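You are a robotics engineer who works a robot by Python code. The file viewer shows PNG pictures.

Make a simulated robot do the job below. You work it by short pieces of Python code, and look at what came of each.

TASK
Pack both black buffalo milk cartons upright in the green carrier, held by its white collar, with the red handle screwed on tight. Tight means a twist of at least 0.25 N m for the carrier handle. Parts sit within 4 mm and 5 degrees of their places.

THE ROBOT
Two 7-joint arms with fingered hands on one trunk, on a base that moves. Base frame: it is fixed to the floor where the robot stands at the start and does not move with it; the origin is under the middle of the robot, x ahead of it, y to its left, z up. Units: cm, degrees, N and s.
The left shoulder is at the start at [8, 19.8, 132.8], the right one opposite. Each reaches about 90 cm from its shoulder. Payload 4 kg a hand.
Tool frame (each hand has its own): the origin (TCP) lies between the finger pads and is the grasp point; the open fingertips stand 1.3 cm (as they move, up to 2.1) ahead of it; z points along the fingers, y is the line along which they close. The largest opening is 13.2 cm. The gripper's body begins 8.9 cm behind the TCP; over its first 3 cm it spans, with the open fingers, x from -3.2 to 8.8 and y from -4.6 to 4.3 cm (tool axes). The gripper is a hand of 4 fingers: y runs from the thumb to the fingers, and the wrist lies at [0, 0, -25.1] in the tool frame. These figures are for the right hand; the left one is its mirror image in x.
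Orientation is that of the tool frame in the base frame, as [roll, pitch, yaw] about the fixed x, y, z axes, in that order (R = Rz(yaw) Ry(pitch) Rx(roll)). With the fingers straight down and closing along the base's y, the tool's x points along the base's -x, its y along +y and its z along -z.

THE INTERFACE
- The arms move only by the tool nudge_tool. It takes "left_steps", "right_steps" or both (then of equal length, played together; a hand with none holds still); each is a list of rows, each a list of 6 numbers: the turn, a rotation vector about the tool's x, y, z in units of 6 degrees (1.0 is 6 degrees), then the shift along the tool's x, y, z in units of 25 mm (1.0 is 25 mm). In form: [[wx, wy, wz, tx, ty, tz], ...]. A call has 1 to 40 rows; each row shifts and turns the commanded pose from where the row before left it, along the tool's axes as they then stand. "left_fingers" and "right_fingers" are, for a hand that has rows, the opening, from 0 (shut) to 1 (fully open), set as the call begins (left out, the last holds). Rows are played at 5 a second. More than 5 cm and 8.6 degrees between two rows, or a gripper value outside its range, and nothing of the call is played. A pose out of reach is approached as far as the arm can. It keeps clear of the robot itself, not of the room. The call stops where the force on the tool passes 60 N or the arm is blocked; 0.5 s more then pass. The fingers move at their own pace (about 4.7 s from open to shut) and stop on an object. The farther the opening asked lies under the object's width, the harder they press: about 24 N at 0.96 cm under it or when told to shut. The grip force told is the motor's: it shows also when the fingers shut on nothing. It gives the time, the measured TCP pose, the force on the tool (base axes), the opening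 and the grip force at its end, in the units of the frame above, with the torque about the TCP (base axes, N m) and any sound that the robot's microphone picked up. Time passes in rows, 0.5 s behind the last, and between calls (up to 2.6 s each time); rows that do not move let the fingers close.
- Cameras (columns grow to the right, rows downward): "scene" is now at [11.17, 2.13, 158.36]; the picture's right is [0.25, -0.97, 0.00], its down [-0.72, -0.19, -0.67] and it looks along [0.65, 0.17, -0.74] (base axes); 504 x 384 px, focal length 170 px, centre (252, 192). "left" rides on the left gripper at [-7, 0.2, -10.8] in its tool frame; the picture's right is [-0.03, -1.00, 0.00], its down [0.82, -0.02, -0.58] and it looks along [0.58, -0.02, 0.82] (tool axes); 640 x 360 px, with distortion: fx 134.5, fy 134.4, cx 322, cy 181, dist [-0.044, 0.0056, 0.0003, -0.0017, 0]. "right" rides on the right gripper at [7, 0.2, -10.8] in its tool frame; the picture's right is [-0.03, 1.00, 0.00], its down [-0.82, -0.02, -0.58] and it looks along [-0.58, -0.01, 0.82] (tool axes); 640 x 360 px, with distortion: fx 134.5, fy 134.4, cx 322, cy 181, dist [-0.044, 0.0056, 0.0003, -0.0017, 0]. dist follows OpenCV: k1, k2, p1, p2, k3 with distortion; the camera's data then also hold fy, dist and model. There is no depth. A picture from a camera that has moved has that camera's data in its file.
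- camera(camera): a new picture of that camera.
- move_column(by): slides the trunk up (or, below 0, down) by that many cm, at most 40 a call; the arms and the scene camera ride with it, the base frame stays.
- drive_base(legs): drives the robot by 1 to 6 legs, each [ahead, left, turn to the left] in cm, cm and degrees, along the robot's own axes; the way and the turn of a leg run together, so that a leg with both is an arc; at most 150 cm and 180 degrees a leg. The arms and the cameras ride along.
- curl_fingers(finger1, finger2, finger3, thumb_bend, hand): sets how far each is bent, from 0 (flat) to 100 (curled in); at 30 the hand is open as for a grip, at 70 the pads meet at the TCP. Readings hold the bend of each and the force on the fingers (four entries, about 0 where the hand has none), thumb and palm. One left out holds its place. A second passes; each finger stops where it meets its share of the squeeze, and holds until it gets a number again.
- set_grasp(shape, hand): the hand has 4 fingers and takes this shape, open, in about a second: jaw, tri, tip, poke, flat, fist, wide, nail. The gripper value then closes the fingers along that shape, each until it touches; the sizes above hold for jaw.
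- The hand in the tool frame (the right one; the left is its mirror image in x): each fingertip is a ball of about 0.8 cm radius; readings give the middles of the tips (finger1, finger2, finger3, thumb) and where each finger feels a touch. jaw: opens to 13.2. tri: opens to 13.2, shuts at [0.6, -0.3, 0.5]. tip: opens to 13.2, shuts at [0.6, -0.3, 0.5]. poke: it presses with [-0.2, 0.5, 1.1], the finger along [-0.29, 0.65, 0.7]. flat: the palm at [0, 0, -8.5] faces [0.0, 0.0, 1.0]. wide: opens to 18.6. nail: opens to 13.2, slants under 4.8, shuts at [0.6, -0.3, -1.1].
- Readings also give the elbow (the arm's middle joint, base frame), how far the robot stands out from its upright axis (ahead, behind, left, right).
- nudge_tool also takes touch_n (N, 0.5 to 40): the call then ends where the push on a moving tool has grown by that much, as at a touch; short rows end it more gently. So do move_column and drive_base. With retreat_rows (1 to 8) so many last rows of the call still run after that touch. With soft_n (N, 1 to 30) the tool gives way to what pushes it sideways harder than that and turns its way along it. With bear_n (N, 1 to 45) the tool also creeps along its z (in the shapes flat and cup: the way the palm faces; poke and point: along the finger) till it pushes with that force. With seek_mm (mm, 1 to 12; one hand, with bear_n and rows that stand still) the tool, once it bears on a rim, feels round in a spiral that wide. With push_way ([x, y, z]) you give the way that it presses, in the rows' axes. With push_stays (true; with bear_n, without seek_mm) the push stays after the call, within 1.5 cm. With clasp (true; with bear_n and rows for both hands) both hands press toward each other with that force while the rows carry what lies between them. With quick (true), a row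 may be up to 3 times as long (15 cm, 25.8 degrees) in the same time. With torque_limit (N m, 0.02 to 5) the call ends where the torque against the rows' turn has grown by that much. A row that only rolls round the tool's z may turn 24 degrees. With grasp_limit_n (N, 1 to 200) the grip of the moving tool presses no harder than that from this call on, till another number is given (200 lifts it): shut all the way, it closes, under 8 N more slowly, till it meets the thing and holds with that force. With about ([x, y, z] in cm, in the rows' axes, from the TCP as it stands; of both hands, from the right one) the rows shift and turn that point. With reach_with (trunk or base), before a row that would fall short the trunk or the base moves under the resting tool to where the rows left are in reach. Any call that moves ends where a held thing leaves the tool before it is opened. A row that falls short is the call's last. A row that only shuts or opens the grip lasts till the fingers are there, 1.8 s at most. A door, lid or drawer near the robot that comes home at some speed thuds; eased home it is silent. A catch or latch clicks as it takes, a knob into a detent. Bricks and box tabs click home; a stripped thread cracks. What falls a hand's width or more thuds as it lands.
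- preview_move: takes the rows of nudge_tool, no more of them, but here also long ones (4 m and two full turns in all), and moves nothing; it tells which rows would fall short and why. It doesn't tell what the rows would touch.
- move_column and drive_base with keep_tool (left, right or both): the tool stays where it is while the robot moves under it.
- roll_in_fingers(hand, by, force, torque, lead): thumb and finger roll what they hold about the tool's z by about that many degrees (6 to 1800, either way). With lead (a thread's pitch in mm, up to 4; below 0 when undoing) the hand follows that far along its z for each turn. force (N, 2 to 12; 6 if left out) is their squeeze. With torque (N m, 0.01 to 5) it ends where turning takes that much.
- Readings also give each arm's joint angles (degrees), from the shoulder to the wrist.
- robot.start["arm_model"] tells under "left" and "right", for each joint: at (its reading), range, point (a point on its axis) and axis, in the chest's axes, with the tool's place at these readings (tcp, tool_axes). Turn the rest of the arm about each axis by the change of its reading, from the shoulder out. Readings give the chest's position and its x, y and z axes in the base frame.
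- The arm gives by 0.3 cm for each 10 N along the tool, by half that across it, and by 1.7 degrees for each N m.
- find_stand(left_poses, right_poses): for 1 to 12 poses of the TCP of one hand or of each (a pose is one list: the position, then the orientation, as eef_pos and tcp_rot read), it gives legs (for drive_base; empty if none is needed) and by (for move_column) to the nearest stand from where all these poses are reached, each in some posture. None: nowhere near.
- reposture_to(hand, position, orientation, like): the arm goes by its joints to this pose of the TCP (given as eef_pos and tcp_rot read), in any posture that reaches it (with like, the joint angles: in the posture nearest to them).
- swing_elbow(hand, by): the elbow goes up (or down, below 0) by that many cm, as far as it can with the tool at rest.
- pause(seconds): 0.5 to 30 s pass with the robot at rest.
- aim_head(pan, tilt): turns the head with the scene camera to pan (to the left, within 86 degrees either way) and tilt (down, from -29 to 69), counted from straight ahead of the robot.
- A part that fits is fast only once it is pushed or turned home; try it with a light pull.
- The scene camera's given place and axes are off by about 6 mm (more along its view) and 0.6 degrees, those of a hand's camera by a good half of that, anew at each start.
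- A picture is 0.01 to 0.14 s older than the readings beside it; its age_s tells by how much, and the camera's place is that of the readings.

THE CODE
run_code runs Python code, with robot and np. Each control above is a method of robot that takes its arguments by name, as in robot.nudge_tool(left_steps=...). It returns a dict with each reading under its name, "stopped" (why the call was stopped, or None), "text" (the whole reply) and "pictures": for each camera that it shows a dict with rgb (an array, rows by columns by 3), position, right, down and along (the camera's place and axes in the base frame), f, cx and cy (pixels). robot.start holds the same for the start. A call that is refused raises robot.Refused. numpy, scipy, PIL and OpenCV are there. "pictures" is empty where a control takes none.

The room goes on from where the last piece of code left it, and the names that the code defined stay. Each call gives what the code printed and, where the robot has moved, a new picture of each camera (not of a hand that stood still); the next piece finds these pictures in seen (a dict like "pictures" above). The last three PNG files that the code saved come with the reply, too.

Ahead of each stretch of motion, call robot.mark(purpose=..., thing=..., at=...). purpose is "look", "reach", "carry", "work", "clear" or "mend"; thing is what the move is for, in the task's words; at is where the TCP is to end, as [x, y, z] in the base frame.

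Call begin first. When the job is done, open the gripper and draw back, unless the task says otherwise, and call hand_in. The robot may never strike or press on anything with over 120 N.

Request:
begin()

```text
The code runs in /workdir/runs/start0.
time_s: 0.0
left_eef_pos: [33.99, 18.98, 98.74]
left_tcp_rot: [-179.9, 0.0, 180.0]
left_ft_force: [0.0, 0.2, -0.1]
left_moment: [-0.01, -0.02, 0.03]
left_grip_width: 13.18
left_gripper_force: 0.2
left_shape: jaw
left_bend: [30.0, 30.0, 30.0, 30.0]
left_finger forces: [0.1, 0.0, 0.1, 0.1, 0.0, 0.0]
left_fingertips: [[-1.84, 7.4, 0.47], [1.79, 7.43, 0.45], [1.79, -7.46, 0.51], [-1.85, -7.41, 0.52]]
left_joint angles: [-1.8, -62.6, 95.1, 85.2, 107.1, 162.5, -161.1]
left_elbow: [5.13, 19.86, 112.95]
right_eef_pos: [38.74, -3.85, 98.61]
right_tcp_rot: [-179.9, -0.1, -180.0]
right_ft_force: [-0.6, 0.4, 0.9]
right_moment: [-0.02, 0.01, -0.03]
right_grip_width: 13.18
right_gripper_force: 0.1
right_shape: jaw
right_bend: [30.0, 30.0, 30.0, 30.0]
right_finger forces: [0.1, 0.0, 0.0, 0.0, 0.0, 0.1]
right_fingertips: [[1.77, 7.36, 0.47], [-1.83, 7.4, 0.41], [-1.81, -7.43, 0.53], [1.78, -7.36, 0.46]]
right_joint angles: [-27.5, -36.5, 91.8, 62.9, 105.8, 163.9, 43.3]
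right_elbow: [13.28, -16.99, 112.5]
trunk travel left (down, up): [-73.7, 10.3]
robot x, y, heading: [0.1, 0.24, 0.1]
stands out: [44.8, 27.5, 27.5, 32.0]
chest position: [0.1, 0.08, 132.82]
chest axes: [[1.0, 0.0, -0.0009], [0.0, 1.0, -0.0003], [0.0009, 0.0003, 1.0]]
head pan, tilt: [14.6, 47.8]
at 0 s; pictures: scene, right, left
```

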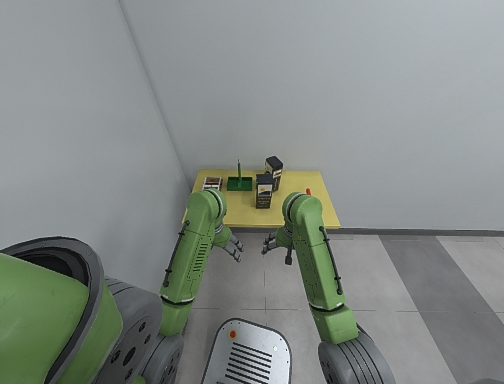

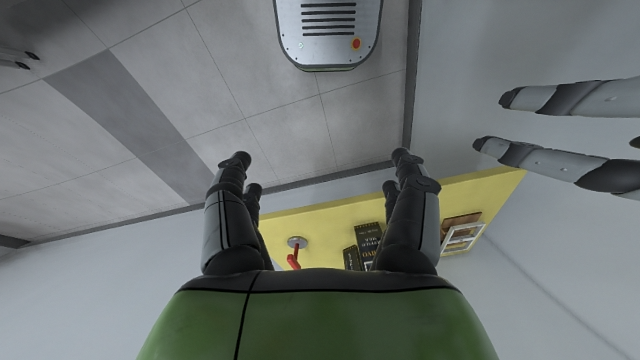

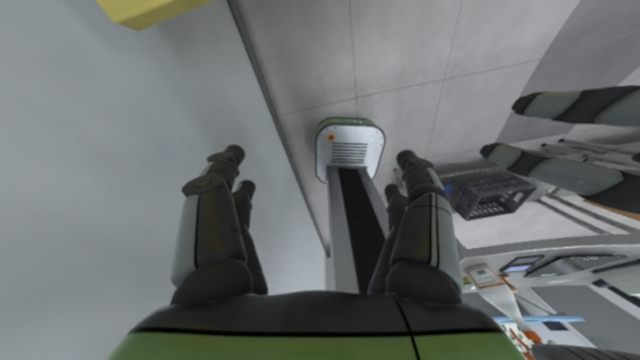

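```python
from PIL import Image
import cv2, os
print(os.getcwd())
S=robot.start
print(S.keys())
for k,v in S['pictures'].items():
    print(k,{a:(b if a!='rgb' else b.shape) for a,b in v.items()})
print(S['arm_model'])
def crop(p,box,scale,name):
    im=Image.fromarray(p['rgb']).crop(box)
    im=im.resize((int(im.width*scale),int(im.height*scale)),Image.LANCZOS)
    im.save(name)
crop(S['pictures']['scene'],(170,140,350,250),7,'a.png')
crop(S['pictures']['right'],(240,160,540,290),4,'b.png')
```

```text
/workdir/runs/start0
dict_keys(['stopped', 'text', 'time_s', 'left_eef_pos', 'left_tcp_rot', 'left_ft_force', 'left_moment', 'left_grip_width', 'left_gripper_force', 'left_shape', 'left_bend', 'left_finger forces', 'left_fingertips', 'left_joint angles', 'left_elbow', 'right_eef_pos', 'right_tcp_rot', 'right_ft_force', 'right_moment', 'right_grip_width', 'right_gripper_force', 'right_shape', 'right_bend', 'right_finger forces', 'right_fingertips', 'right_joint angles', 'right_elbow', 'trunk travel left (down, up)', 'robot x, y, heading', 'stands out', 'chest position', 'chest axes', 'head pan, tilt', 'pictures', 'arm_model'])
scene {'position': array([ 11.17,   2.13, 158.36]), 'right': array([ 0.2515, -0.9679,  0.    ]), 'down': array([-0.7178, -0.1866, -0.6708]), 'along': array([ 0.6492,  0.1687, -0.7417]), 'f': 169.9, 'cx': 252.0, 'cy': 192.0, 'age_s': 0.029, 'rgb': (384, 504, 3)}
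right {'position': array([ 31.72,  -3.54, 109.49]), 'right': array([2.660e-02, 9.997e-01, 8.000e-04]), 'down': array([ 0.8167, -0.0222,  0.5766]), 'along': array([ 0.5764, -0.0146, -0.8171]), 'f': 134.5, 'cx': 322.0, 'cy': 181.0, 'fy': 134.4, 'dist': array([-0.044 ,  0.0056,  0.0003, -0.0017,  0.    ]), 'model': 'radial', 'age_s': 0.047, 'rgb': (360, 640, 3)}
left {'position': array([ 40.89,  19.11, 109.39]), 'right': array([ 0.025 , -0.9997,  0.0012]), 'down': array([-0.8148, -0.0197,  0.5794]), 'along': array([-0.5792, -0.0155, -0.8151]), 'f': 134.5, 'cx': 322.0, 'cy': 181.0, 'fy': 134.4, 'dist': array([-0.044 ,  0.0056,  0.0003, -0.0017,  0.    ]), 'model': 'radial', 'age_s': 0.038, 'rgb': (360, 640, 3)}
{'left': {'at': [-1.84, -62.59, 95.11, 85.21, 107.1, 162.52, -161.06], 'range': [[-107.0, 107.0], [-66.0, 124.0], [-26.0, 95.0], [2.0, 147.0], [-164.0, 164.0], [-164.0, 164.0], [-172.0, 172.0]], 'point': [[7.87, 19.71, 10.03], [7.87, 19.71, 0.03], [-7.02, 20.19, -7.72], [5.05, 19.81, -19.93], [15.37, 19.48, -18.57], [33.71, 18.89, -8.89], [33.72, 18.89, -15.89]], 'axis': [[-0.0009, -0.0003, 1.0], [-0.0321, -0.9995, -0.0003], [-0.0321, -0.9995, -0.0003], [-0.0321, -0.9995, -0.0003], [-0.8842, 0.0285, -0.4662], [-0.8197, 0.2809, 0.4991], [-0.0013, -0.0001, 1.0]], 'slides': [False, False, False, False, False, False, False], 'tcp': [33.74, 18.89, -34.03], 'tool_axes': [[-1.0, -0.0002, -0.0013], [-0.0002, 1.0, 0.0001], [0.0013, 0.0001, -1.0]]}, 'right': {'at': [-27.49, -36.54, 91.75, 62.86, 105.83, 163.86, 43.32], 'range': [[-107.0, 107.0], [-66.0, 124.0], [-26.0, 95.0], [2.0, 147.0], [-164.0, 164.0], [-164.0, 164.0], [-172.0, 172.0]], 'point': [[7.87, -19.79, 10.02], [7.87, -19.79, 0.02], [-0.98, -24.4, -13.49], [13.08, -17.09, -20.09], [22.23, -12.33, -18.67], [38.46, -3.88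, -8.89], [38.47, -3.88, -15.89]], 'axis': [[0.0009, 0.0003, -1.0], [0.4616, -0.8871, 0.0002], [0.4616, -0.8871, 0.0002], [0.4616, -0.8871, 0.0002], [0.7823, 0.4071, 0.4714], [0.6307, 0.5944, -0.499], [0.0013, 0.0006, -1.0]], 'slides': [False, False, False, False, False, False, False], 'tcp': [38.49, -3.86, -34.02], 'tool_axes': [[-1.0, 0.0001, -0.0013], [0.0001, 1.0, 0.0006], [0.0013, 0.0006, -1.0]]}}
at 0 s; pictures: a.png, b.png
```

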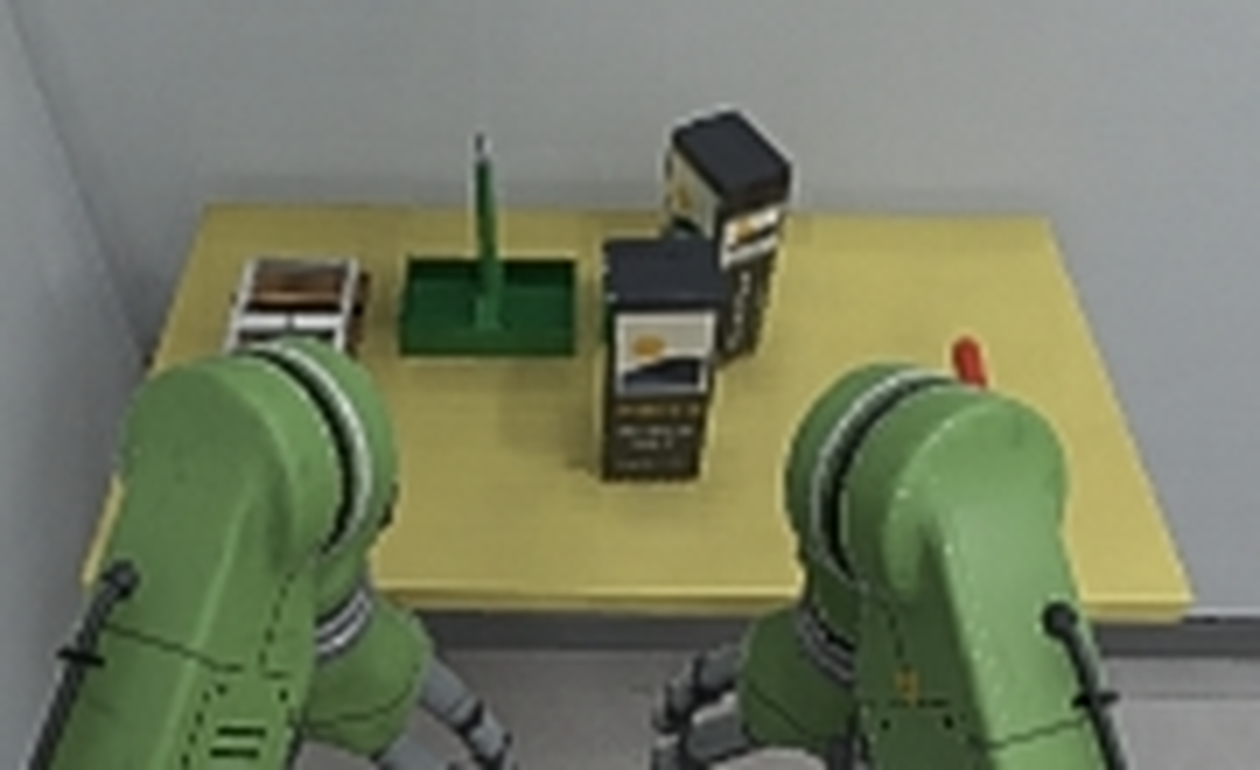

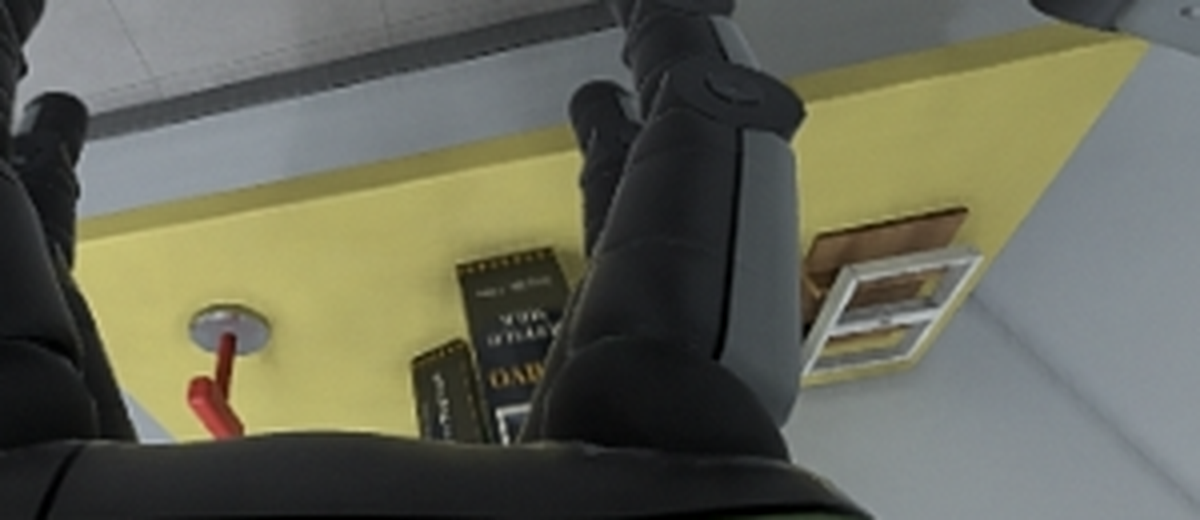

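```python
from scipy.spatial.transform import Rotation as Rot
np.set_printoptions(precision=2,suppress=True,linewidth=150)
def ray(p,u,v):
    if 'dist' in p:
        K=np.array([[p['f'],0,p['cx']],[0,p['fy'],p['cy']],[0,0,1]])
        q=cv2.undistortPointsIter(np.array([[[u,v]]],float),K,np.array(p['dist']),None,None,(3,100,1e-9))[0,0]
    else:
        q=((u-p['cx'])/p['f'],(v-p['cy'])/p['f'])
    d=q[0]*np.array(p['right'])+q[1]*np.array(p['down'])+np.array(p['along'])
    return np.array(p['position']),d/np.linalg.norm(d)
def onz(p,u,v,z):
    o,d=ray(p,u,v); return o+d*(z-o[2])/d[2]
def proj(p,X):
    X=np.atleast_2d(np.array(X,float))-p['position']
    z=X@p['along']; x=X@p['right']/z; y=X@p['down']/z
    if 'dist' in p:
        k1,k2,p1,p2,k3=p['dist']; r2=x*x+y*y; s=1+k1*r2+k2*r2**2+k3*r2**3
        x,y=x*s+2*p1*x*y+p2*(r2+2*x*x), y*s+p1*(r2+2*y*y)+2*p2*x*y
    return np.stack([p['f']*x+p['cx'],p.get('fy',p['f'])*y+p['cy']],1)
def tri(*obs):
    A=np.zeros((3,3));b=np.zeros(3);rs=[]
    for p,u,v in obs:
        o,d=ray(p,u,v);M=np.eye(3)-np.outer(d,d);A+=M;b+=M@o;rs.append((o,M))
    X=np.linalg.solve(A,b)
    return X,[round(float(np.linalg.norm(M@(X-o))),2) for o,M in rs]
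s0=S['pictures']['scene'];r0=S['pictures']['right']
A=lambda x,y:(s0,170+x/7-.5,140+y/7-.5)
B=lambda x,y:(r0,240+x/4-.5,160+y/4-.5)
print('corner',tri(A(82,582),B(1148,42)))
print('carton bottom L',tri(A(602,480),B(553,247)))
print('carton bottom R',tri(A(698,480),B(456,264)))
print('carton2 bottom R',tri(A(754,352),B(411,357)))
```

```text
corner (array([49.05, 50.52, 80.93]), [0.58, 0.58])
carton bottom L (array([67.75, 14.26, 81.35]), [0.59, 0.59])
carton bottom R (array([69.43,  6.58, 81.59]), [0.69, 0.69])
carton2 bottom R (array([84.34,  4.1 , 81.65]), [0.95, 0.95])
at 0 s; pictures: none, as the robot has not moved
```

```python
Z=81.3
for n,xy in dict(tNL=(82,582),tNR=(1192,598),tFL=(207,203),tFR=(1046,217),cNL=(402,356),cNR=(574,356),k1L=(602,480),k1R=(698,480),k2=(754,352)).items():
    print(n,onz(*A(*xy),Z))
for n,xy in dict(hst=(230,328),w1=(815,233),w2=(968,208),edge=(80,241),edge2=(1148,42)).items():
    print(n,onz(*B(*xy),Z))
print('floor wall',onz(s0,340,234,0),onz(s0,500,236,0))
print('floor wall',onz(r0,409,140,0),onz(r0,409,10,0),onz(r0,40,241,0),onz(r0,380,163,0))
print(tri(A(967,345),B(232,435)))
crop(s0,(0,0,504,384),2.5,'a.png')
```

```text
tNL [48.24 50.21 81.3 ]
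tNR [ 67.75 -30.36  81.3 ]
tFL [90.75 61.04 81.3 ]
tFR [109.62 -20.04  81.3 ]
cNL [76.05 34.97 81.3 ]
cNR [79.86 20.3  81.3 ]
k1L [67.3  14.68 81.3 ]
k1R [69.24  7.2  81.3 ]
k2 [84.33  5.02 81.3 ]
hst [ 79.57 -14.3   81.3 ]
w1 [67.76 36.22 81.3 ]
w2 [65.34 48.38 81.3 ]
edge [ 66.53 -24.82  81.3 ]
edge2 [49.49 50.17 81.3 ]
floor wall [116.22 -63.96   0.  ] [ 154.83 -221.45    0.  ]
floor wall [68.9  68.52  0.  ] [-4.34 45.43  0.  ] [ 214.42 -460.11    0.  ] [90.14 48.39  0.  ]
(array([ 80.46, -12.13,  90.43]), [0.78, 0.78])
at 0 s; pictures: a.png
```

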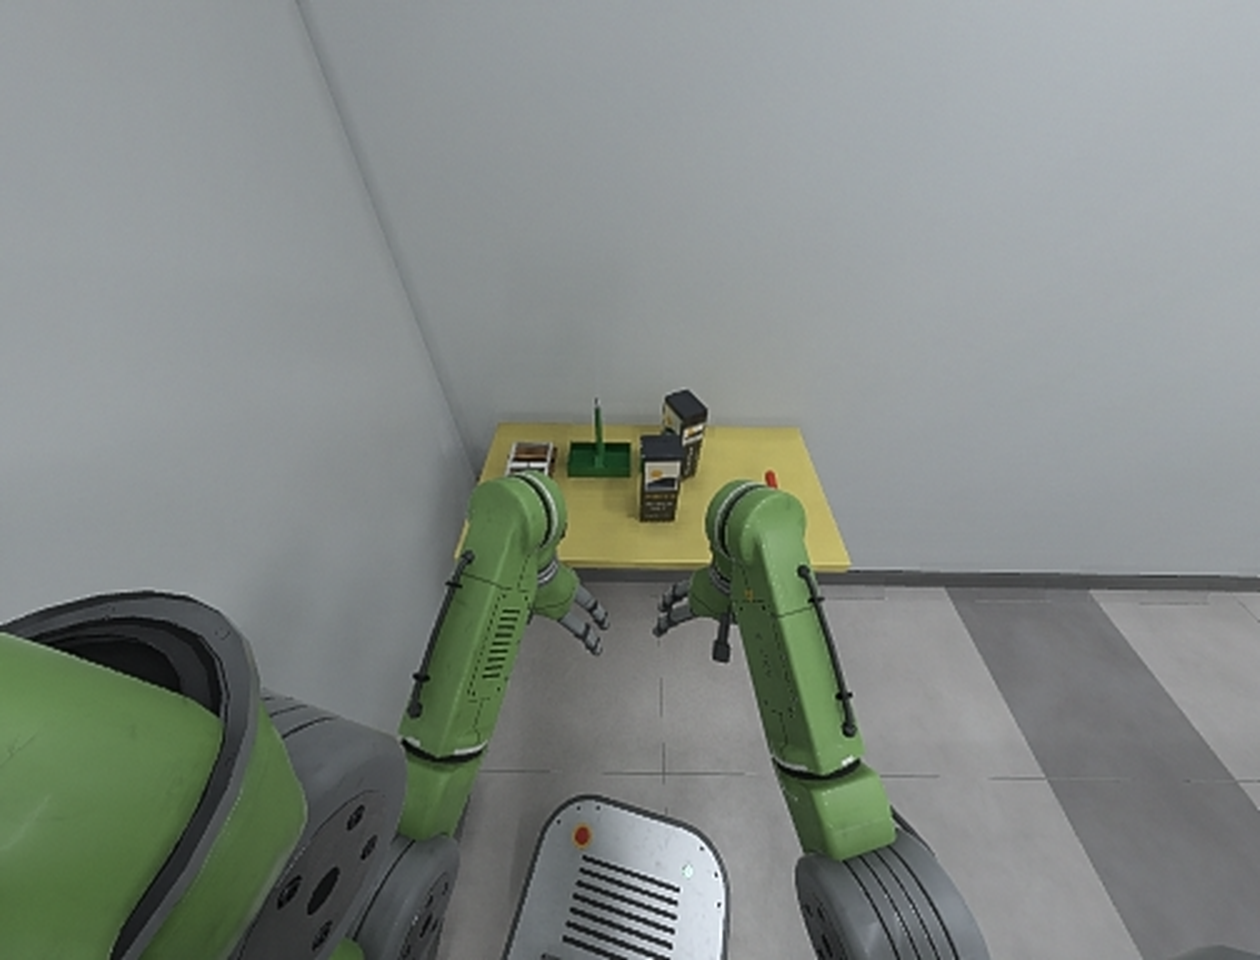

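```python
TH=np.radians(13.6)
def uv(X):
    X=np.array(X,float);c,s=np.cos(TH),np.sin(TH)
    return np.array([X[0]*c+X[1]*s,-X[0]*s+X[1]*c,X[2]])
def xy(U):
    c,s=np.cos(TH),np.sin(TH)
    return np.array([U[0]*c-U[1]*s,U[0]*s+U[1]*c,U[2]],float)
def onu(p,a,b,u):
    o,d=ray(p,a,b);o=uv(o);d=uv(d);return o+d*(u-o[0])/d[0]
t=onu(*A(610,305),68.9);print('k1 top front',t,onu(*A(725,305),68.9))
for q in [(605,240),(712,238),(672,135),(735,112),(793,165),(725,195)]: print(uv(onz(*A(*q),t[2])))
print('post',onu(*A(483,163),86.7),onu(*A(480,133),86.7),onu(*A(488,325),86.7))
for q in [(400,318),(576,318),(408,258),(575,260)]: print(uv(onz(*A(*q),85)))
for q in [(248,258),(360,260)]: print(uv(onz(*A(*q),86)))
for q in [(848,263),(982,250),(797,385),(925,362)]: print(uv(onz(*B(*q),86)))
def rot(yaw): return [180,0,180+yaw]
P=lambda u,v,z,yaw:list(xy([u,v,z]))+rot(13.6+yaw)
r=robot.find_stand(left_poses=[P(82,25,86,180),P(86.5,8.5,110,90)],right_poses=[P(72,-5.5,98,0),P(86.5,12,105,90),P(74,-32.6,90,0),P(86.5,8.5,116,0)])
print(r['text'])
```

```text
k1 top front [ 68.9   -1.8  101.11] [ 68.9   -9.61 101.24]
[ 75.51  -1.45 101.11]
[ 75.85  -9.15 101.11]
[ 87.96  -6.71 101.11]
[ 91.08 -11.9  101.11]
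[ 84.34 -15.86 101.11]
[ 80.68 -10.41 101.11]
post [86.7   8.23 99.14] [ 86.7    8.29 102.06] [86.7   8.86 80.65]
[83.2 16.  85. ]
[83.46  0.79 85.  ]
[90.82 16.16 85.  ]
[90.81  1.01 85.  ]
[89.5  30.25 86.  ]
[89.41 20.2  86.  ]
[71.57 17.75 86.  ]
[73.1  27.81 86.  ]
[91.37 18.78 86.  ]
[90.82 30.14 86.  ]
legs: [[37.5, 22.5, 0.0]]
by: 10.0
at 0 s; pictures: scene
```

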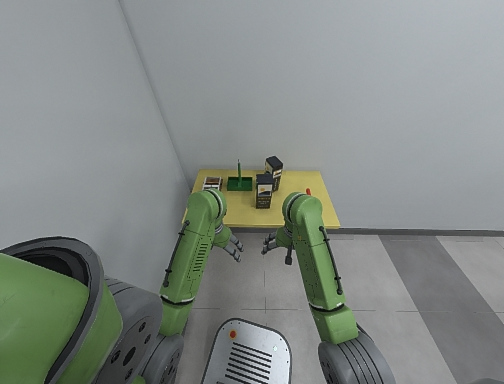

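```python
robot.mark(purpose="reach",thing="black buffalo milk carton",at=list(xy([73.7,-3.85,108.6])))
r=robot.move_column(by=10)
print(r['stopped'],r['right_eef_pos'],r['left_eef_pos'])
r=robot.drive_base(legs=[[34.8,4.1,13.5]])
print(r['text'])
```

```text
None [38.75, -3.88, 108.7] [33.9, 19.0, 108.7]
time_s: 4.8
left_eef_pos: [62.09, 34.96, 108.63]
left_tcp_rot: [-179.9, -0.1, -165.9]
left_ft_force: [0.5, -0.8, 0.1]
left_moment: [0.02, 0.0, 0.01]
left_grip_width: 13.18
left_gripper_force: 0.0
left_shape: jaw
left_bend: [30.0, 30.0, 30.0, 30.0]
left_finger forces: [0.1, 0.0, 0.0, 0.0, 0.1, 0.1]
left_fingertips: [[-1.84, 7.4, 0.47], [1.79, 7.43, 0.45], [1.79, -7.46, 0.51], [-1.85, -7.41, 0.52]]
left_joint angles: [-1.8, -63.2, 96.2, 84.7, 106.6, 163.0, -161.5]
left_elbow: [33.94, 29.02, 123.1]
right_eef_pos: [72.23, 13.84, 108.68]
right_tcp_rot: [-180.0, -0.2, -166.0]
right_ft_force: [-0.5, 0.4, -0.1]
right_moment: [0.01, -0.06, -0.02]
right_grip_width: 13.18
right_gripper_force: 0.1
right_shape: jaw
right_bend: [30.0, 30.0, 30.0, 30.0]
right_finger forces: [0.0, 0.1, 0.0, 0.1, 0.0, 0.1]
right_fingertips: [[1.77, 7.36, 0.47], [-1.83, 7.4, 0.41], [-1.81, -7.43, 0.53], [1.78, -7.36, 0.46]]
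right_joint angles: [-27.5, -36.8, 92.8, 62.0, 105.5, 164.3, 42.9]
right_elbow: [50.88, -5.15, 122.77]
trunk travel left (down, up): [-83.5, 0.5]
robot x, y, heading: [33.84, 8.21, 14.1]
stands out: [45.0, 27.5, 27.5, 32.0]
chest position: [33.95, 8.48, 142.46]
chest axes: [[0.9705, 0.2412, -0.0019], [-0.2412, 0.9705, -0.0004], [0.0018, 0.0009, 1.0]]
head pan, tilt: [14.6, 47.8]
at 5 s; pictures: scene, right, left
```

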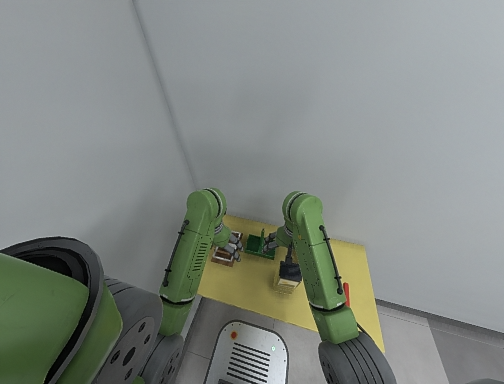

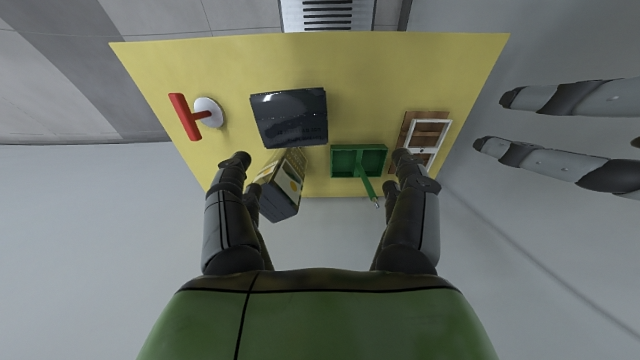

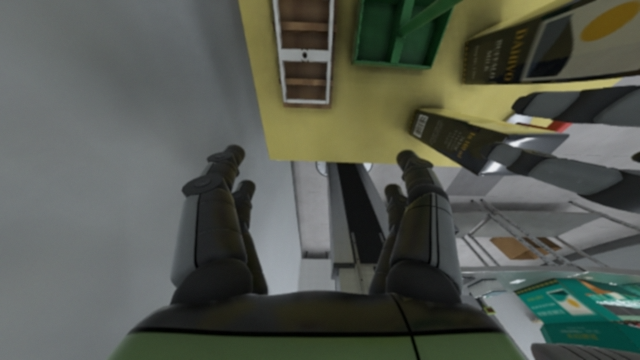

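```python
s1,r1,l1=seen['scene'],seen['right'],seen['left']
from PIL import ImageDraw
def crop(p,box,scale,name,pts=None,lines=None,gamma=1.0,grid=10):
    a=p['rgb']
    if gamma!=1: a=(255*(a/255.)**gamma).astype(np.uint8)
    im=Image.fromarray(a).crop(box)
    im=im.resize((int(im.width*scale),int(im.height*scale)),Image.BICUBIC)
    d=ImageDraw.Draw(im)
    T=lambda q:((q[0]+.5-box[0])*scale,(q[1]+.5-box[1])*scale)
    if grid:
        for x in range((box[0]//grid+1)*grid,box[2],grid):
            X=T((x,0))[0]; d.line([(X,0),(X,8)],fill='cyan'); d.text((X-8,9),str(x),fill='cyan')
        for y in range((box[1]//grid+1)*grid,box[3],grid):
            Y=T((0,y))[1]; d.line([(0,Y),(8,Y)],fill='cyan'); d.text((10,Y-5),str(y),fill='cyan')
    if pts is not None:
        for q in proj(p,pts):
            X,Y=T(q); d.ellipse([X-3,Y-3,X+3,Y+3],outline='magenta')
    if lines is not None:
        for a_,b_ in lines:
            q=proj(p,np.linspace(a_,b_,12)); d.line([T(x) for x in q],fill='magenta')
    im.save(name)
crop(r1,(320,100,470,220),8,'a.png',gamma=.7)
crop(r1,(155,75,345,235),6,'b.png',gamma=.7)
crop(l1,(260,0,580,190),4,'c.png',gamma=.7,grid=20)
```

```text
at 5 s; pictures: a.png, b.png, c.png
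```

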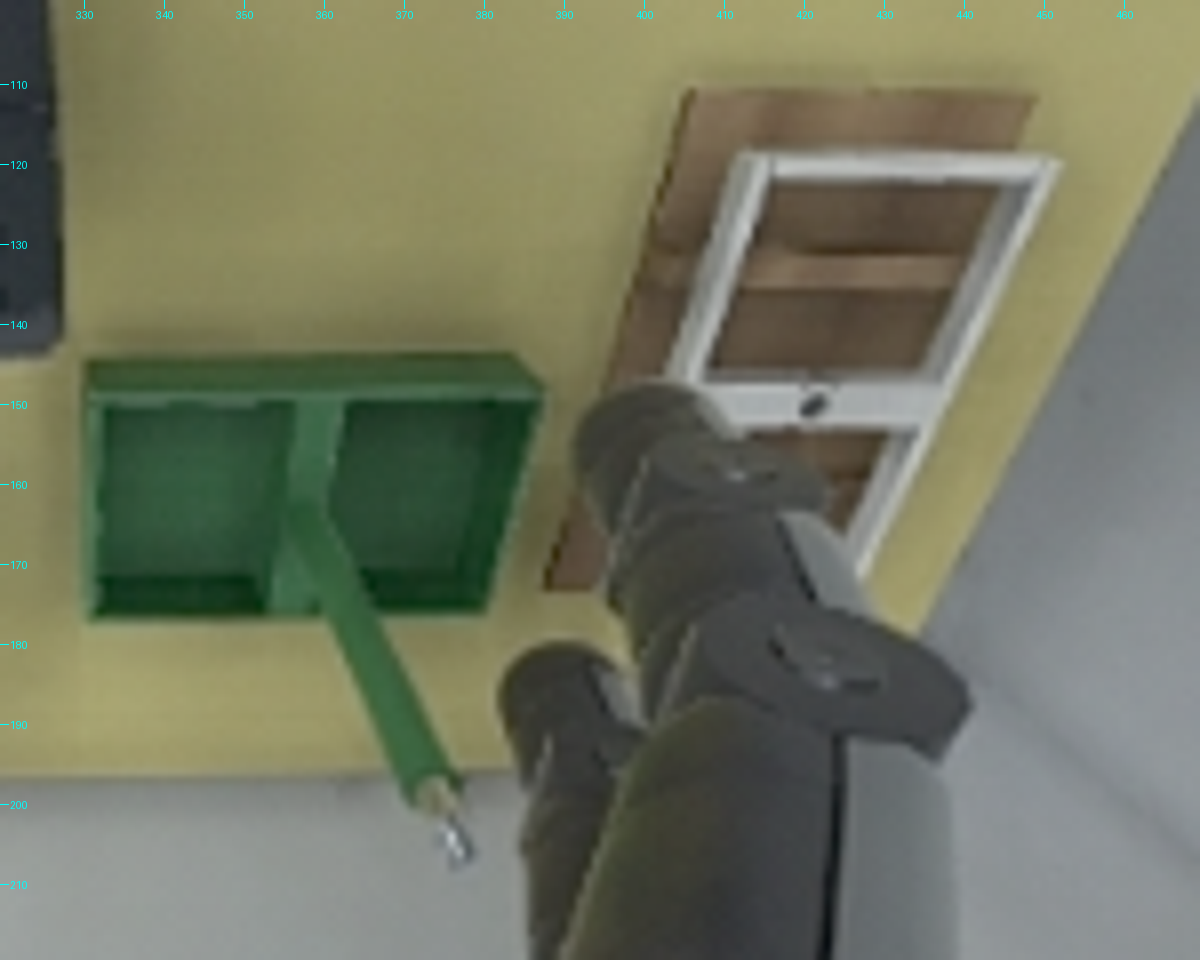

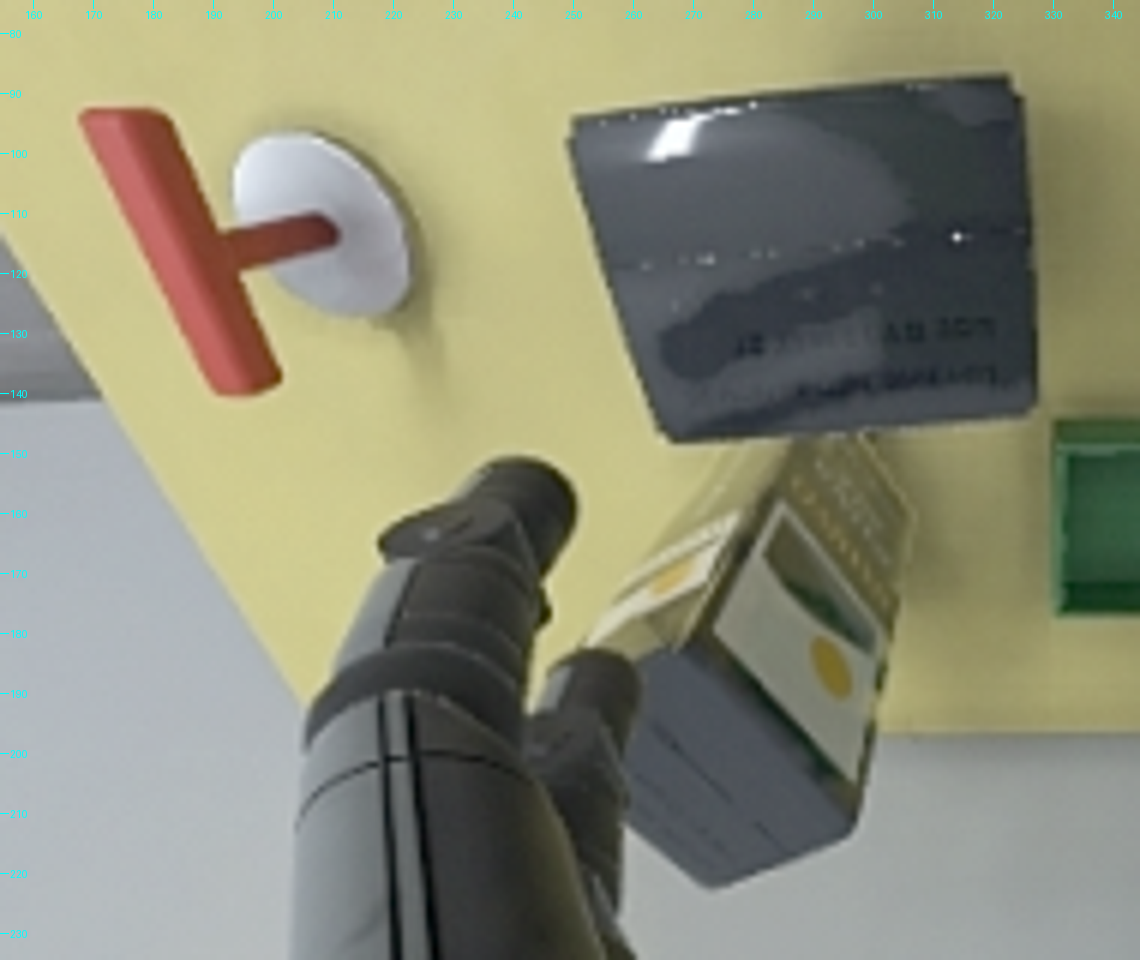

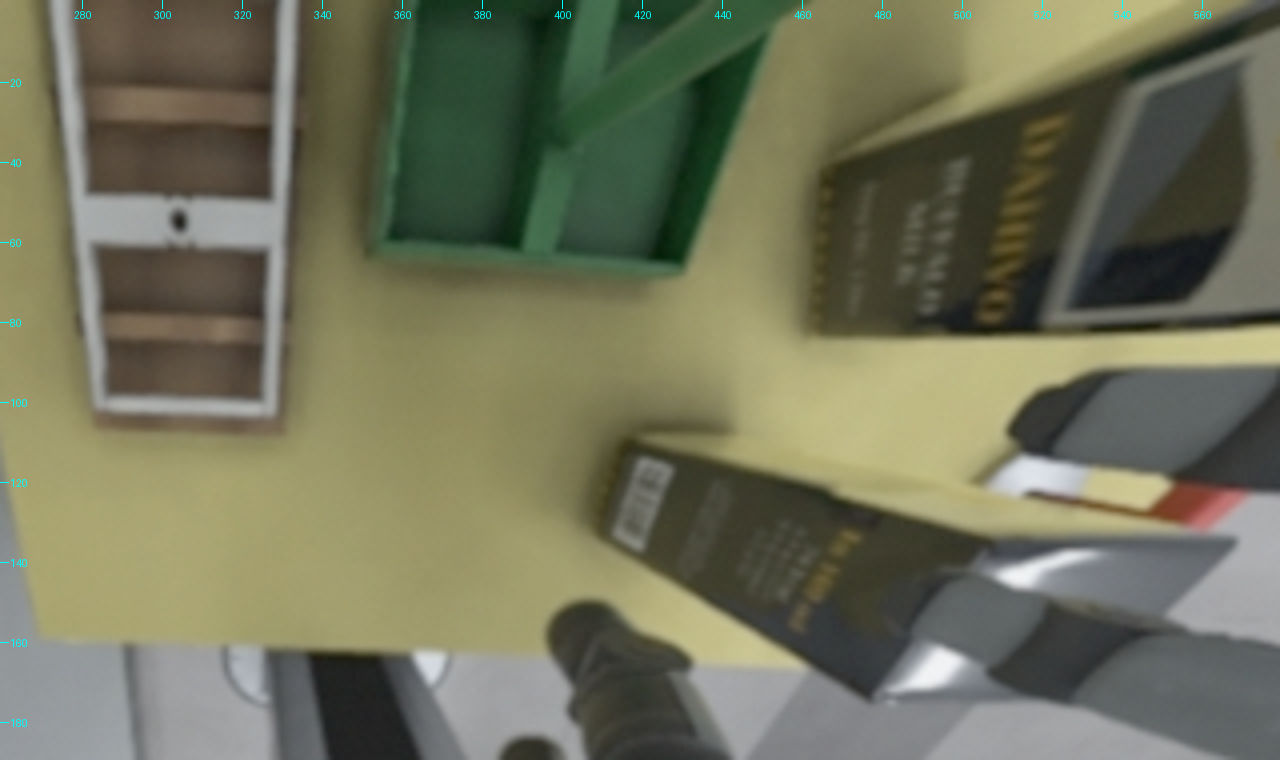

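```python
def C(p,box,sc): return lambda x,y:(p,box[0]+x/sc-.5,box[1]+y/sc-.5)
Ra=C(r1,(320,100),8);Rb=C(r1,(155,75),6);Lc=C(l1,(260,0),4)
def T(n,*o):
    X,e=tri(*o);print(n,uv(X),e);return uv(X)
T('table NL',(r1,510,33),Lc(40,638),B(1148,42))
T('table NL',(r1,510,33),Lc(40,638))
T('table NL',(r1,510,33),B(1148,42))
T('collar hole',Ra(814,404),Lc(179,220))
T('collar NL',Ra(1062,157),Lc(92,398))
T('collar NR',Ra(752,152),Lc(279,404))
T('carrier NL top',Ra(547,384),Lc(366,246))
T('carrier NR top',Ra(88,392),Lc(688,266))
T('wood NL',Ra(1037,94),Lc(95,427))
T('wood NR',Ra(692,90),Lc(285,434))
T('stud top',Ra(458,855),A(480,135))
T('k1 top NL',Rb(1020,73),Lc(874,700))
T('k1 top FL',Rb(1040,413),Lc(992,540))
T('k1 top FR',Rb(668,445),Lc(1238,537))
T('k1 top FR',Rb(668,445),A(714,238))
T('k2 bottom',Rb(918,515),Lc(817,168))
T('handle stand',Rb(322,224),B(230,328))
print(uv(r1['position']),uv(l1['position']))
crop(s1,(190,205,380,335),6,'a.png',gamma=.7)
```

```text
table NL [57.63 34.16 83.32] [0.25, 0.34, 0.38]
table NL [57.2  34.81 82.61] [0.01, 0.01]
table NL [57.55 33.55 83.59] [0.18, 0.18]
collar hole [80.52 23.   86.41] [0.17, 0.17]
collar NL [72.99 28.12 85.79] [0.29, 0.29]
collar NR [72.93 18.05 86.28] [0.38, 0.38]
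carrier NL top [80.03 14.14 85.64] [0.13, 0.13]
carrier NR top [79.88 -1.24 86.68] [0.32, 0.32]
wood NL [71.45 28.69 83.32] [0.13, 0.13]
wood NR [71.42 17.38 83.54] [0.13, 0.13]
stud top [ 87.42   8.16 100.49] [0.73, 0.73]
k1 top NL [ 66.55  -2.85 104.14] [0.09, 0.09]
k1 top FL [ 72.16  -2.54 104.11] [0.13, 0.13]
k1 top FR [ 72.6   -9.98 104.17] [0.12, 0.12]
k1 top FR [ 71.96  -9.12 104.92] [0.45, 0.45]
k2 bottom [84.42 -7.74 83.92] [0.26, 0.26]
handle stand [ 70.4  -30.92  83.65] [0.1, 0.1]
[ 66.59  -3.09 119.48] [ 75.61  19.59 119.3 ]
at 5 s; pictures: a.png
```

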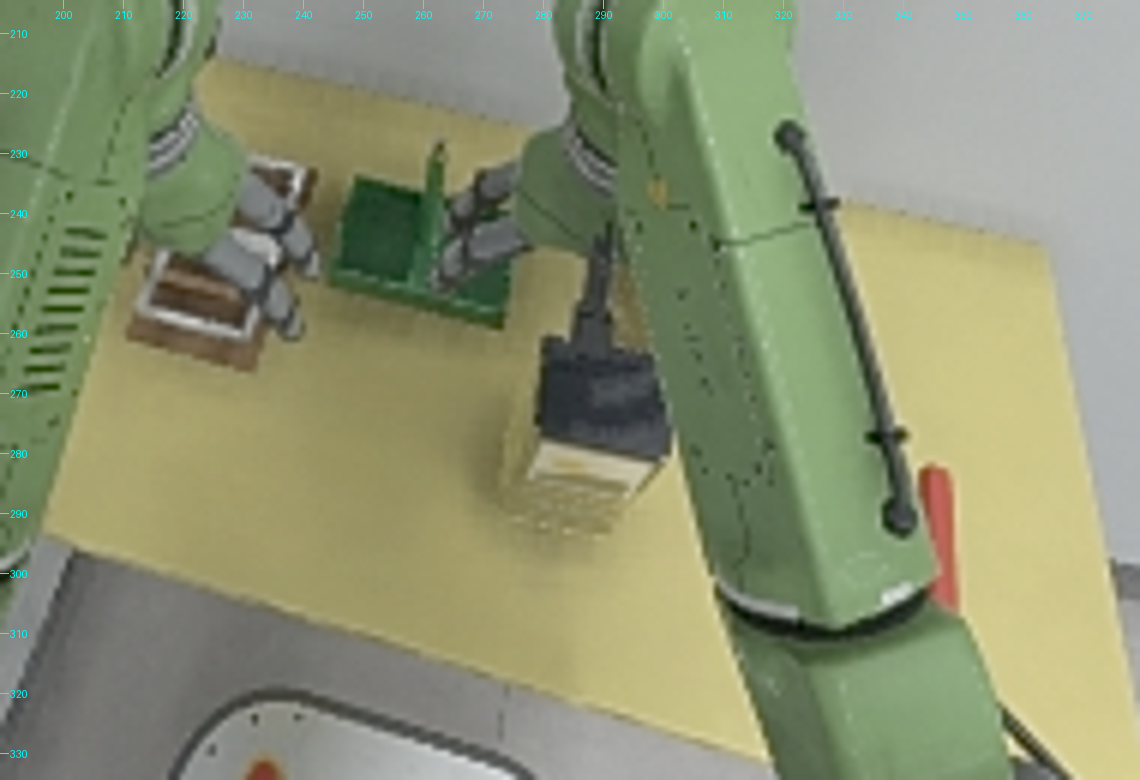

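```python
from scipy.optimize import least_squares
for p,n in ((s0,'s'),(s1,'s'),(r0,'r'),(r1,'r'),(l1,'l')): p['cam']=n
l0=S['pictures']['left'];l0['cam']='l'
Sa=C(s1,(190,205),6)
crop(r1,(95,15,525,75),3,'a.png',grid=20)
crop(l0,(80,0,230,50),6,'b.png')
crop(s0,(195,150,295,215),12,'c.png',gamma=.7)
for q in [(1020,73),(1040,413),(668,445),(563,120)]: print(uv(onz(*Rb(*q),104.1)))
for q in [(690,645),(858,828),(712,892)]: print(uv(onz(*Rb(*q),104.1)))
```

```text
[ 66.46  -2.82 104.1 ]
[ 72.03  -2.5  104.1 ]
[ 72.51  -9.95 104.1 ]
[ 66.88 -10.29 104.1 ]
[ 77.43 -10.71 104.1 ]
[ 83.81  -7.54 104.1 ]
[ 86.58 -12.33 104.1 ]
at 5 s; pictures: a.png, b.png, c.png
```

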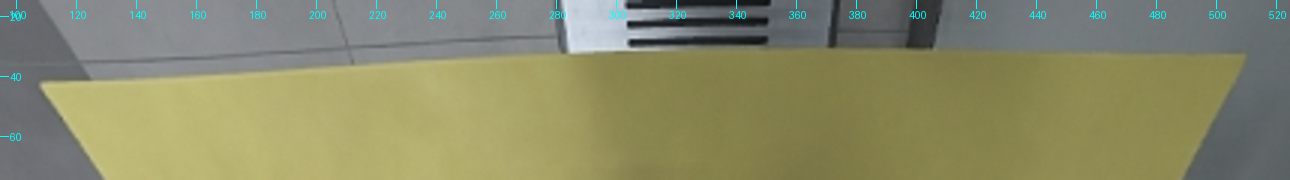

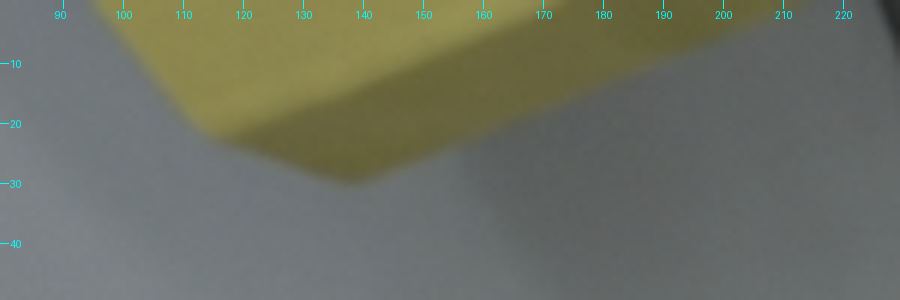

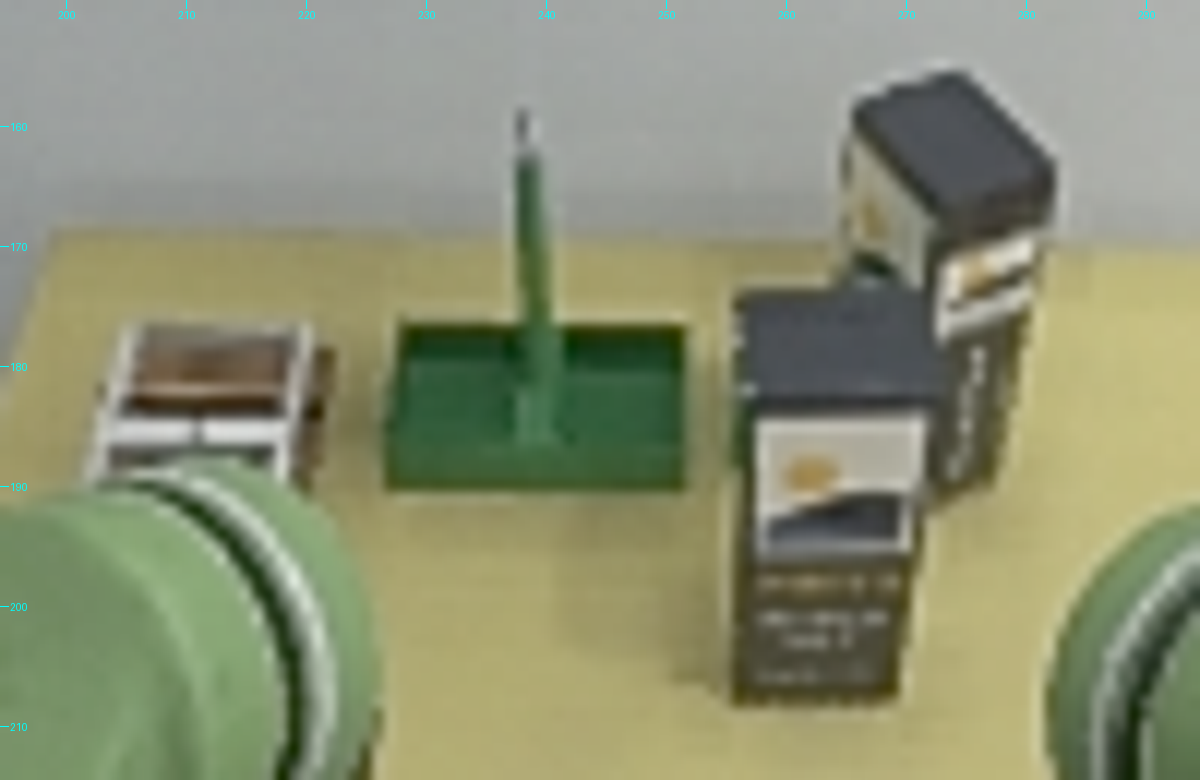

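```python
Sc=C(s0,(195,150),12);Rt=C(r1,(95,15),3);L0=C(l0,(80,0),6)
def corr(p,m):
    Rm=np.stack([p['right'],p['down'],p['along']],1)
    q=dict(p);q['position']=p['position']+Rm@m[:3]
    R2=Rm@Rot.from_rotvec(np.radians(m[3:])).as_matrix()
    q['right'],q['down'],q['along']=R2.T
    return q
def loc(cu,cv,yaw,a,b,z):
    c,s=np.cos(np.radians(yaw)),np.sin(np.radians(yaw))
    return xy([cu+a*c-b*s,cv+a*s+b*c,z])
par=dict(Z=83.2,tu=78,tv=-3,ty=0,ta=21,tb=38,
 cu=84,cv=6.5,cy=0,ca=4.5,cb=7.6,cz=86.3,sz=104,gz=101,
 k1u=69.5,k1v=-6.4,k1y=3,ka=2.8,kb=3.75,kz=104.1,k2u=82,k2v=-11.5,k2y=-63,
 ou=80.5,ov=23,oy=0,oa=8,ob=5,oz=86.3,wa=9,wb=5.6,wz=83.6,
 hu=70.4,hv=-31,hz0=83.8)
tab=lambda i,j:(lambda g:loc(g['tu'],g['tv'],g['ty'],i*g['ta'],j*g['tb'],g['Z']))
car=lambda i,j,z='cz':(lambda g:loc(g['cu'],g['cv'],g['cy'],i*g['ca'],j*g['cb'],g[z]))
k1=lambda i,j,z='kz':(lambda g:loc(g['k1u'],g['k1v'],g['k1y'],i*g['ka'],j*g['kb'],g[z]))
k2=lambda i,j,z='kz':(lambda g:loc(g['k2u'],g['k2v'],g['k2y'],i*g['ka'],j*g['kb'],g[z]))
col=lambda i,j,z='oz':(lambda g:loc(g['ou'],g['ov'],g['oy'],i*g['oa'],j*g['ob'],g[z]))
wood=lambda i,j,z='wz':(lambda g:loc(g['ou'],g['ov'],g['oy'],i*g['wa'],j*g['wb'],g[z]))
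hst=lambda g:xy([g['hu'],g['hv'],g['hz0']])
OBS=[]
def ob(n,f,*o,s=.7):
    for x in o: OBS.append((n,f,x,s))
ob('tNL',tab(-1,1),Rt(1246,55),Lc(40,638),B(1148,42),A(82,582),Sa(42,534))
ob('tNL',tab(-1,1),L0(208,138),s=2)
ob('tNR',tab(-1,-1),Rt(39,83),A(1192,598))
ob('tFL',tab(1,1),Sc(55,228))
ob('tFR',tab(1,-1),A(1046,217),Sa(1046,243))
ob('cNL',car(-1,1),Ra(547,384),Lc(366,254))
ob('cNR',car(-1,-1),Ra(88,392),Lc(686,274))
ob('cFL',car(1,1),Ra(489,614),Sc(398,319),Sa(355,174))
ob('cFR',car(1,-1),Ra(87,622),Sc(688,322))
ob('cNLb',car(-1,1,'Z'),Ra(518,352),Sc(384,492),Sa(330,286))
ob('cNRb',car(-1,-1,'Z'),Ra(84,358),Sc(686,492),Sa(503,331))
ob('stud',car(0,0,'sz'),Ra(459,856),Sc(521,110),Sa(440,146))
ob('green',car(0,0,'gz'),Ra(434,793),s=1.5)
ob('k1NL',k1(-1,1),Rb(1020,73),Lc(874,700))
ob('k1FL',k1(1,1),Rb(1040,413),Lc(992,540),Sc(733,289),Sa(543,334))
ob('k1FR',k1(1,-1),Rb(668,445),Lc(1240,537))
ob('k1NR',k1(-1,-1),Rb(563,120))
ob('k1NLb',k1(-1,1,'Z'),Sc(730,706),B(553,247),Lc(594,532))
ob('k1NRb',k1(-1,-1,'Z'),Sc(898,704),B(456,264))
ob('k1FLb',k1(1,1,'Z'),Lc(625,436))
ob('k2a',k2(-1,-1),Rb(690,645),s=1.2)
ob('k2b',k2(-1,1),Rb(858,830),Sc(852,102))
ob('k2c',k2(1,1),Rb(712,892),Sc(962,68))
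ob('k2d',k2(1,-1),Sc(1060,163))
ob('k2bb',k2(-1,1,'Z'),Rb(918,515),Lc(817,168))
ob('k2ab',k2(-1,-1,'Z'),Lc(808,335),B(463,338))
ob('k2db',k2(1,-1,'Z'),B(411,357),Sc(996,488))
ob('hole',col(0,0),Ra(814,404),Lc(179,220),Sc(198,432))
ob('oNL',col(-1,1),Ra(1063,157),Lc(92,410))
ob('oNR',col(-1,-1),Ra(752,154),Lc(278,417))
ob('oFL',col(1,1),Sc(123,321))
ob('oFR',col(1,-1),Sc(314,323),Sa(309,165))
ob('wNL',wood(-1,1),Ra(1037,94),Lc(95,427),B(968,209),Sa(126,338))
ob('wNR',wood(-1,-1),Ra(692,90),Lc(285,434),B(815,234),Sa(253,373))
ob('wFR',wood(1,-1),Ra(548,590))
ob('hst',hst,Rb(322,224),B(230,328))
MT={k:np.zeros(6) for k in 'srl'}
PRI=[]
def BA(verbose=True,thr=1.5):
    global G
    keys=list(par);x0=np.r_[[par[k] for k in keys],MT['s'],MT['r'],MT['l']];n=len(keys)
    def res(x):
        g=dict(zip(keys,x[:n]));m=dict(s=x[n:n+6],r=x[n+6:n+12],l=x[n+12:])
        cache={};out=[]
        for nm,f,(p,a,b),s in OBS:
            if id(p) not in cache: cache[id(p)]=corr(p,m[p['cam']])
            out+=list((proj(cache[id(p)],f(g))[0]-(a,b))/s)
        out+=list(m['s']/[.4,.4,.7,.4,.4,.4])+list(m['r']/[.22,.22,.35,.25,.25,.25])+list(m['l']/[.22,.22,.35,.25,.25,.25])
        out+=[f(g) for f in PRI]
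        out+=list((x[:n]-x0[:n])/50)
        return np.array(out)
    so=least_squares(res,x0,loss='soft_l1',f_scale=1.5)
    x=so.x;sd=np.sqrt(np.diag(np.linalg.inv(so.jac.T@so.jac)))
    for i,k in enumerate(keys): par[k]=x[i]
    MT['s'],MT['r'],MT['l']=x[n:n+6],x[n+6:n+12],x[n+12:]
    if verbose:
        print(', '.join(f'{k}={x[i]:.2f}±{sd[i]:.2f}' for i,k in enumerate(keys)));print(MT)
        e=so.fun[:2*len(OBS)].reshape(-1,2)
        print('rms',np.sqrt((e**2).mean()),[(o[0],o[2][0]['cam'],(q*o[3]).round(1)) for o,q in zip(OBS,e) if np.linalg.norm(q*o[3])>thr])
BA()
def cc(p): return corr(p,MT[p['cam']])
def pose(r,h):
    return np.array(r[h+'_eef_pos'],float),Rot.from_euler('xyz',r[h+'_tcp_rot'],degrees=True)
p_,R_=pose(r,'right')
crop(r1,(200,130,450,230),5,'a.png',pts=p_+R_.apply(r['right_fingertips']),gamma=.6)
p_,R_=pose(r,'left')
crop(l1,(200,130,450,230),5,'b.png',pts=p_+R_.apply(r['left_fingertips']),gamma=.6)
```

```text
Z=83.89±0.25, tu=77.98±0.28, tv=-5.46±0.28, ty=0.17±0.15, ta=20.59±0.20, tb=39.35±0.17, cu=84.02±0.22, cv=6.57±0.19, cy=0.46±0.41, ca=4.53±0.10, cb=7.53±0.08, cz=86.73±0.32, sz=103.02±0.29, gz=101.00±0.45, k1u=69.44±0.19, k1v=-6.45±0.19, k1y=3.35±0.38, ka=2.85±0.03, kb=3.79±0.04, kz=103.94±0.23, k2u=82.36±0.23, k2v=-11.83±0.22, k2y=-61.66±0.85, ou=80.24±0.20, ov=23.05±0.18, oy=0.06±0.40, oa=7.80±0.11, ob=4.86±0.08, oz=86.84±0.31, wa=9.01±0.10, wb=5.55±0.07, wz=83.97±0.29, hu=70.46±0.28, hv=-30.72±0.34, hz0=84.06±0.38
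{'s': array([ 0.25, -0.11,  1.37, -0.17,  0.71, -0.05]), 'r': array([-0.04, -0.  , -0.32, -0.25,  0.29, -0.09]), 'l': array([-0.03,  0.03,  0.21, -0.32, -0.15, -0.15])}
rms 1.4320597474581984 [('tNL', 'l', array([2.2, 0.6])), ('tNL', 's', array([-10.6,  -4.2])), ('tNL', 'l', array([ 0.4, -2.4])), ('cNL', 'l', array([ 1.8, -0.4])), ('k2a', 'r', array([-1.7,  0.1]))]
at 5 s; pictures: a.png, b.png
```

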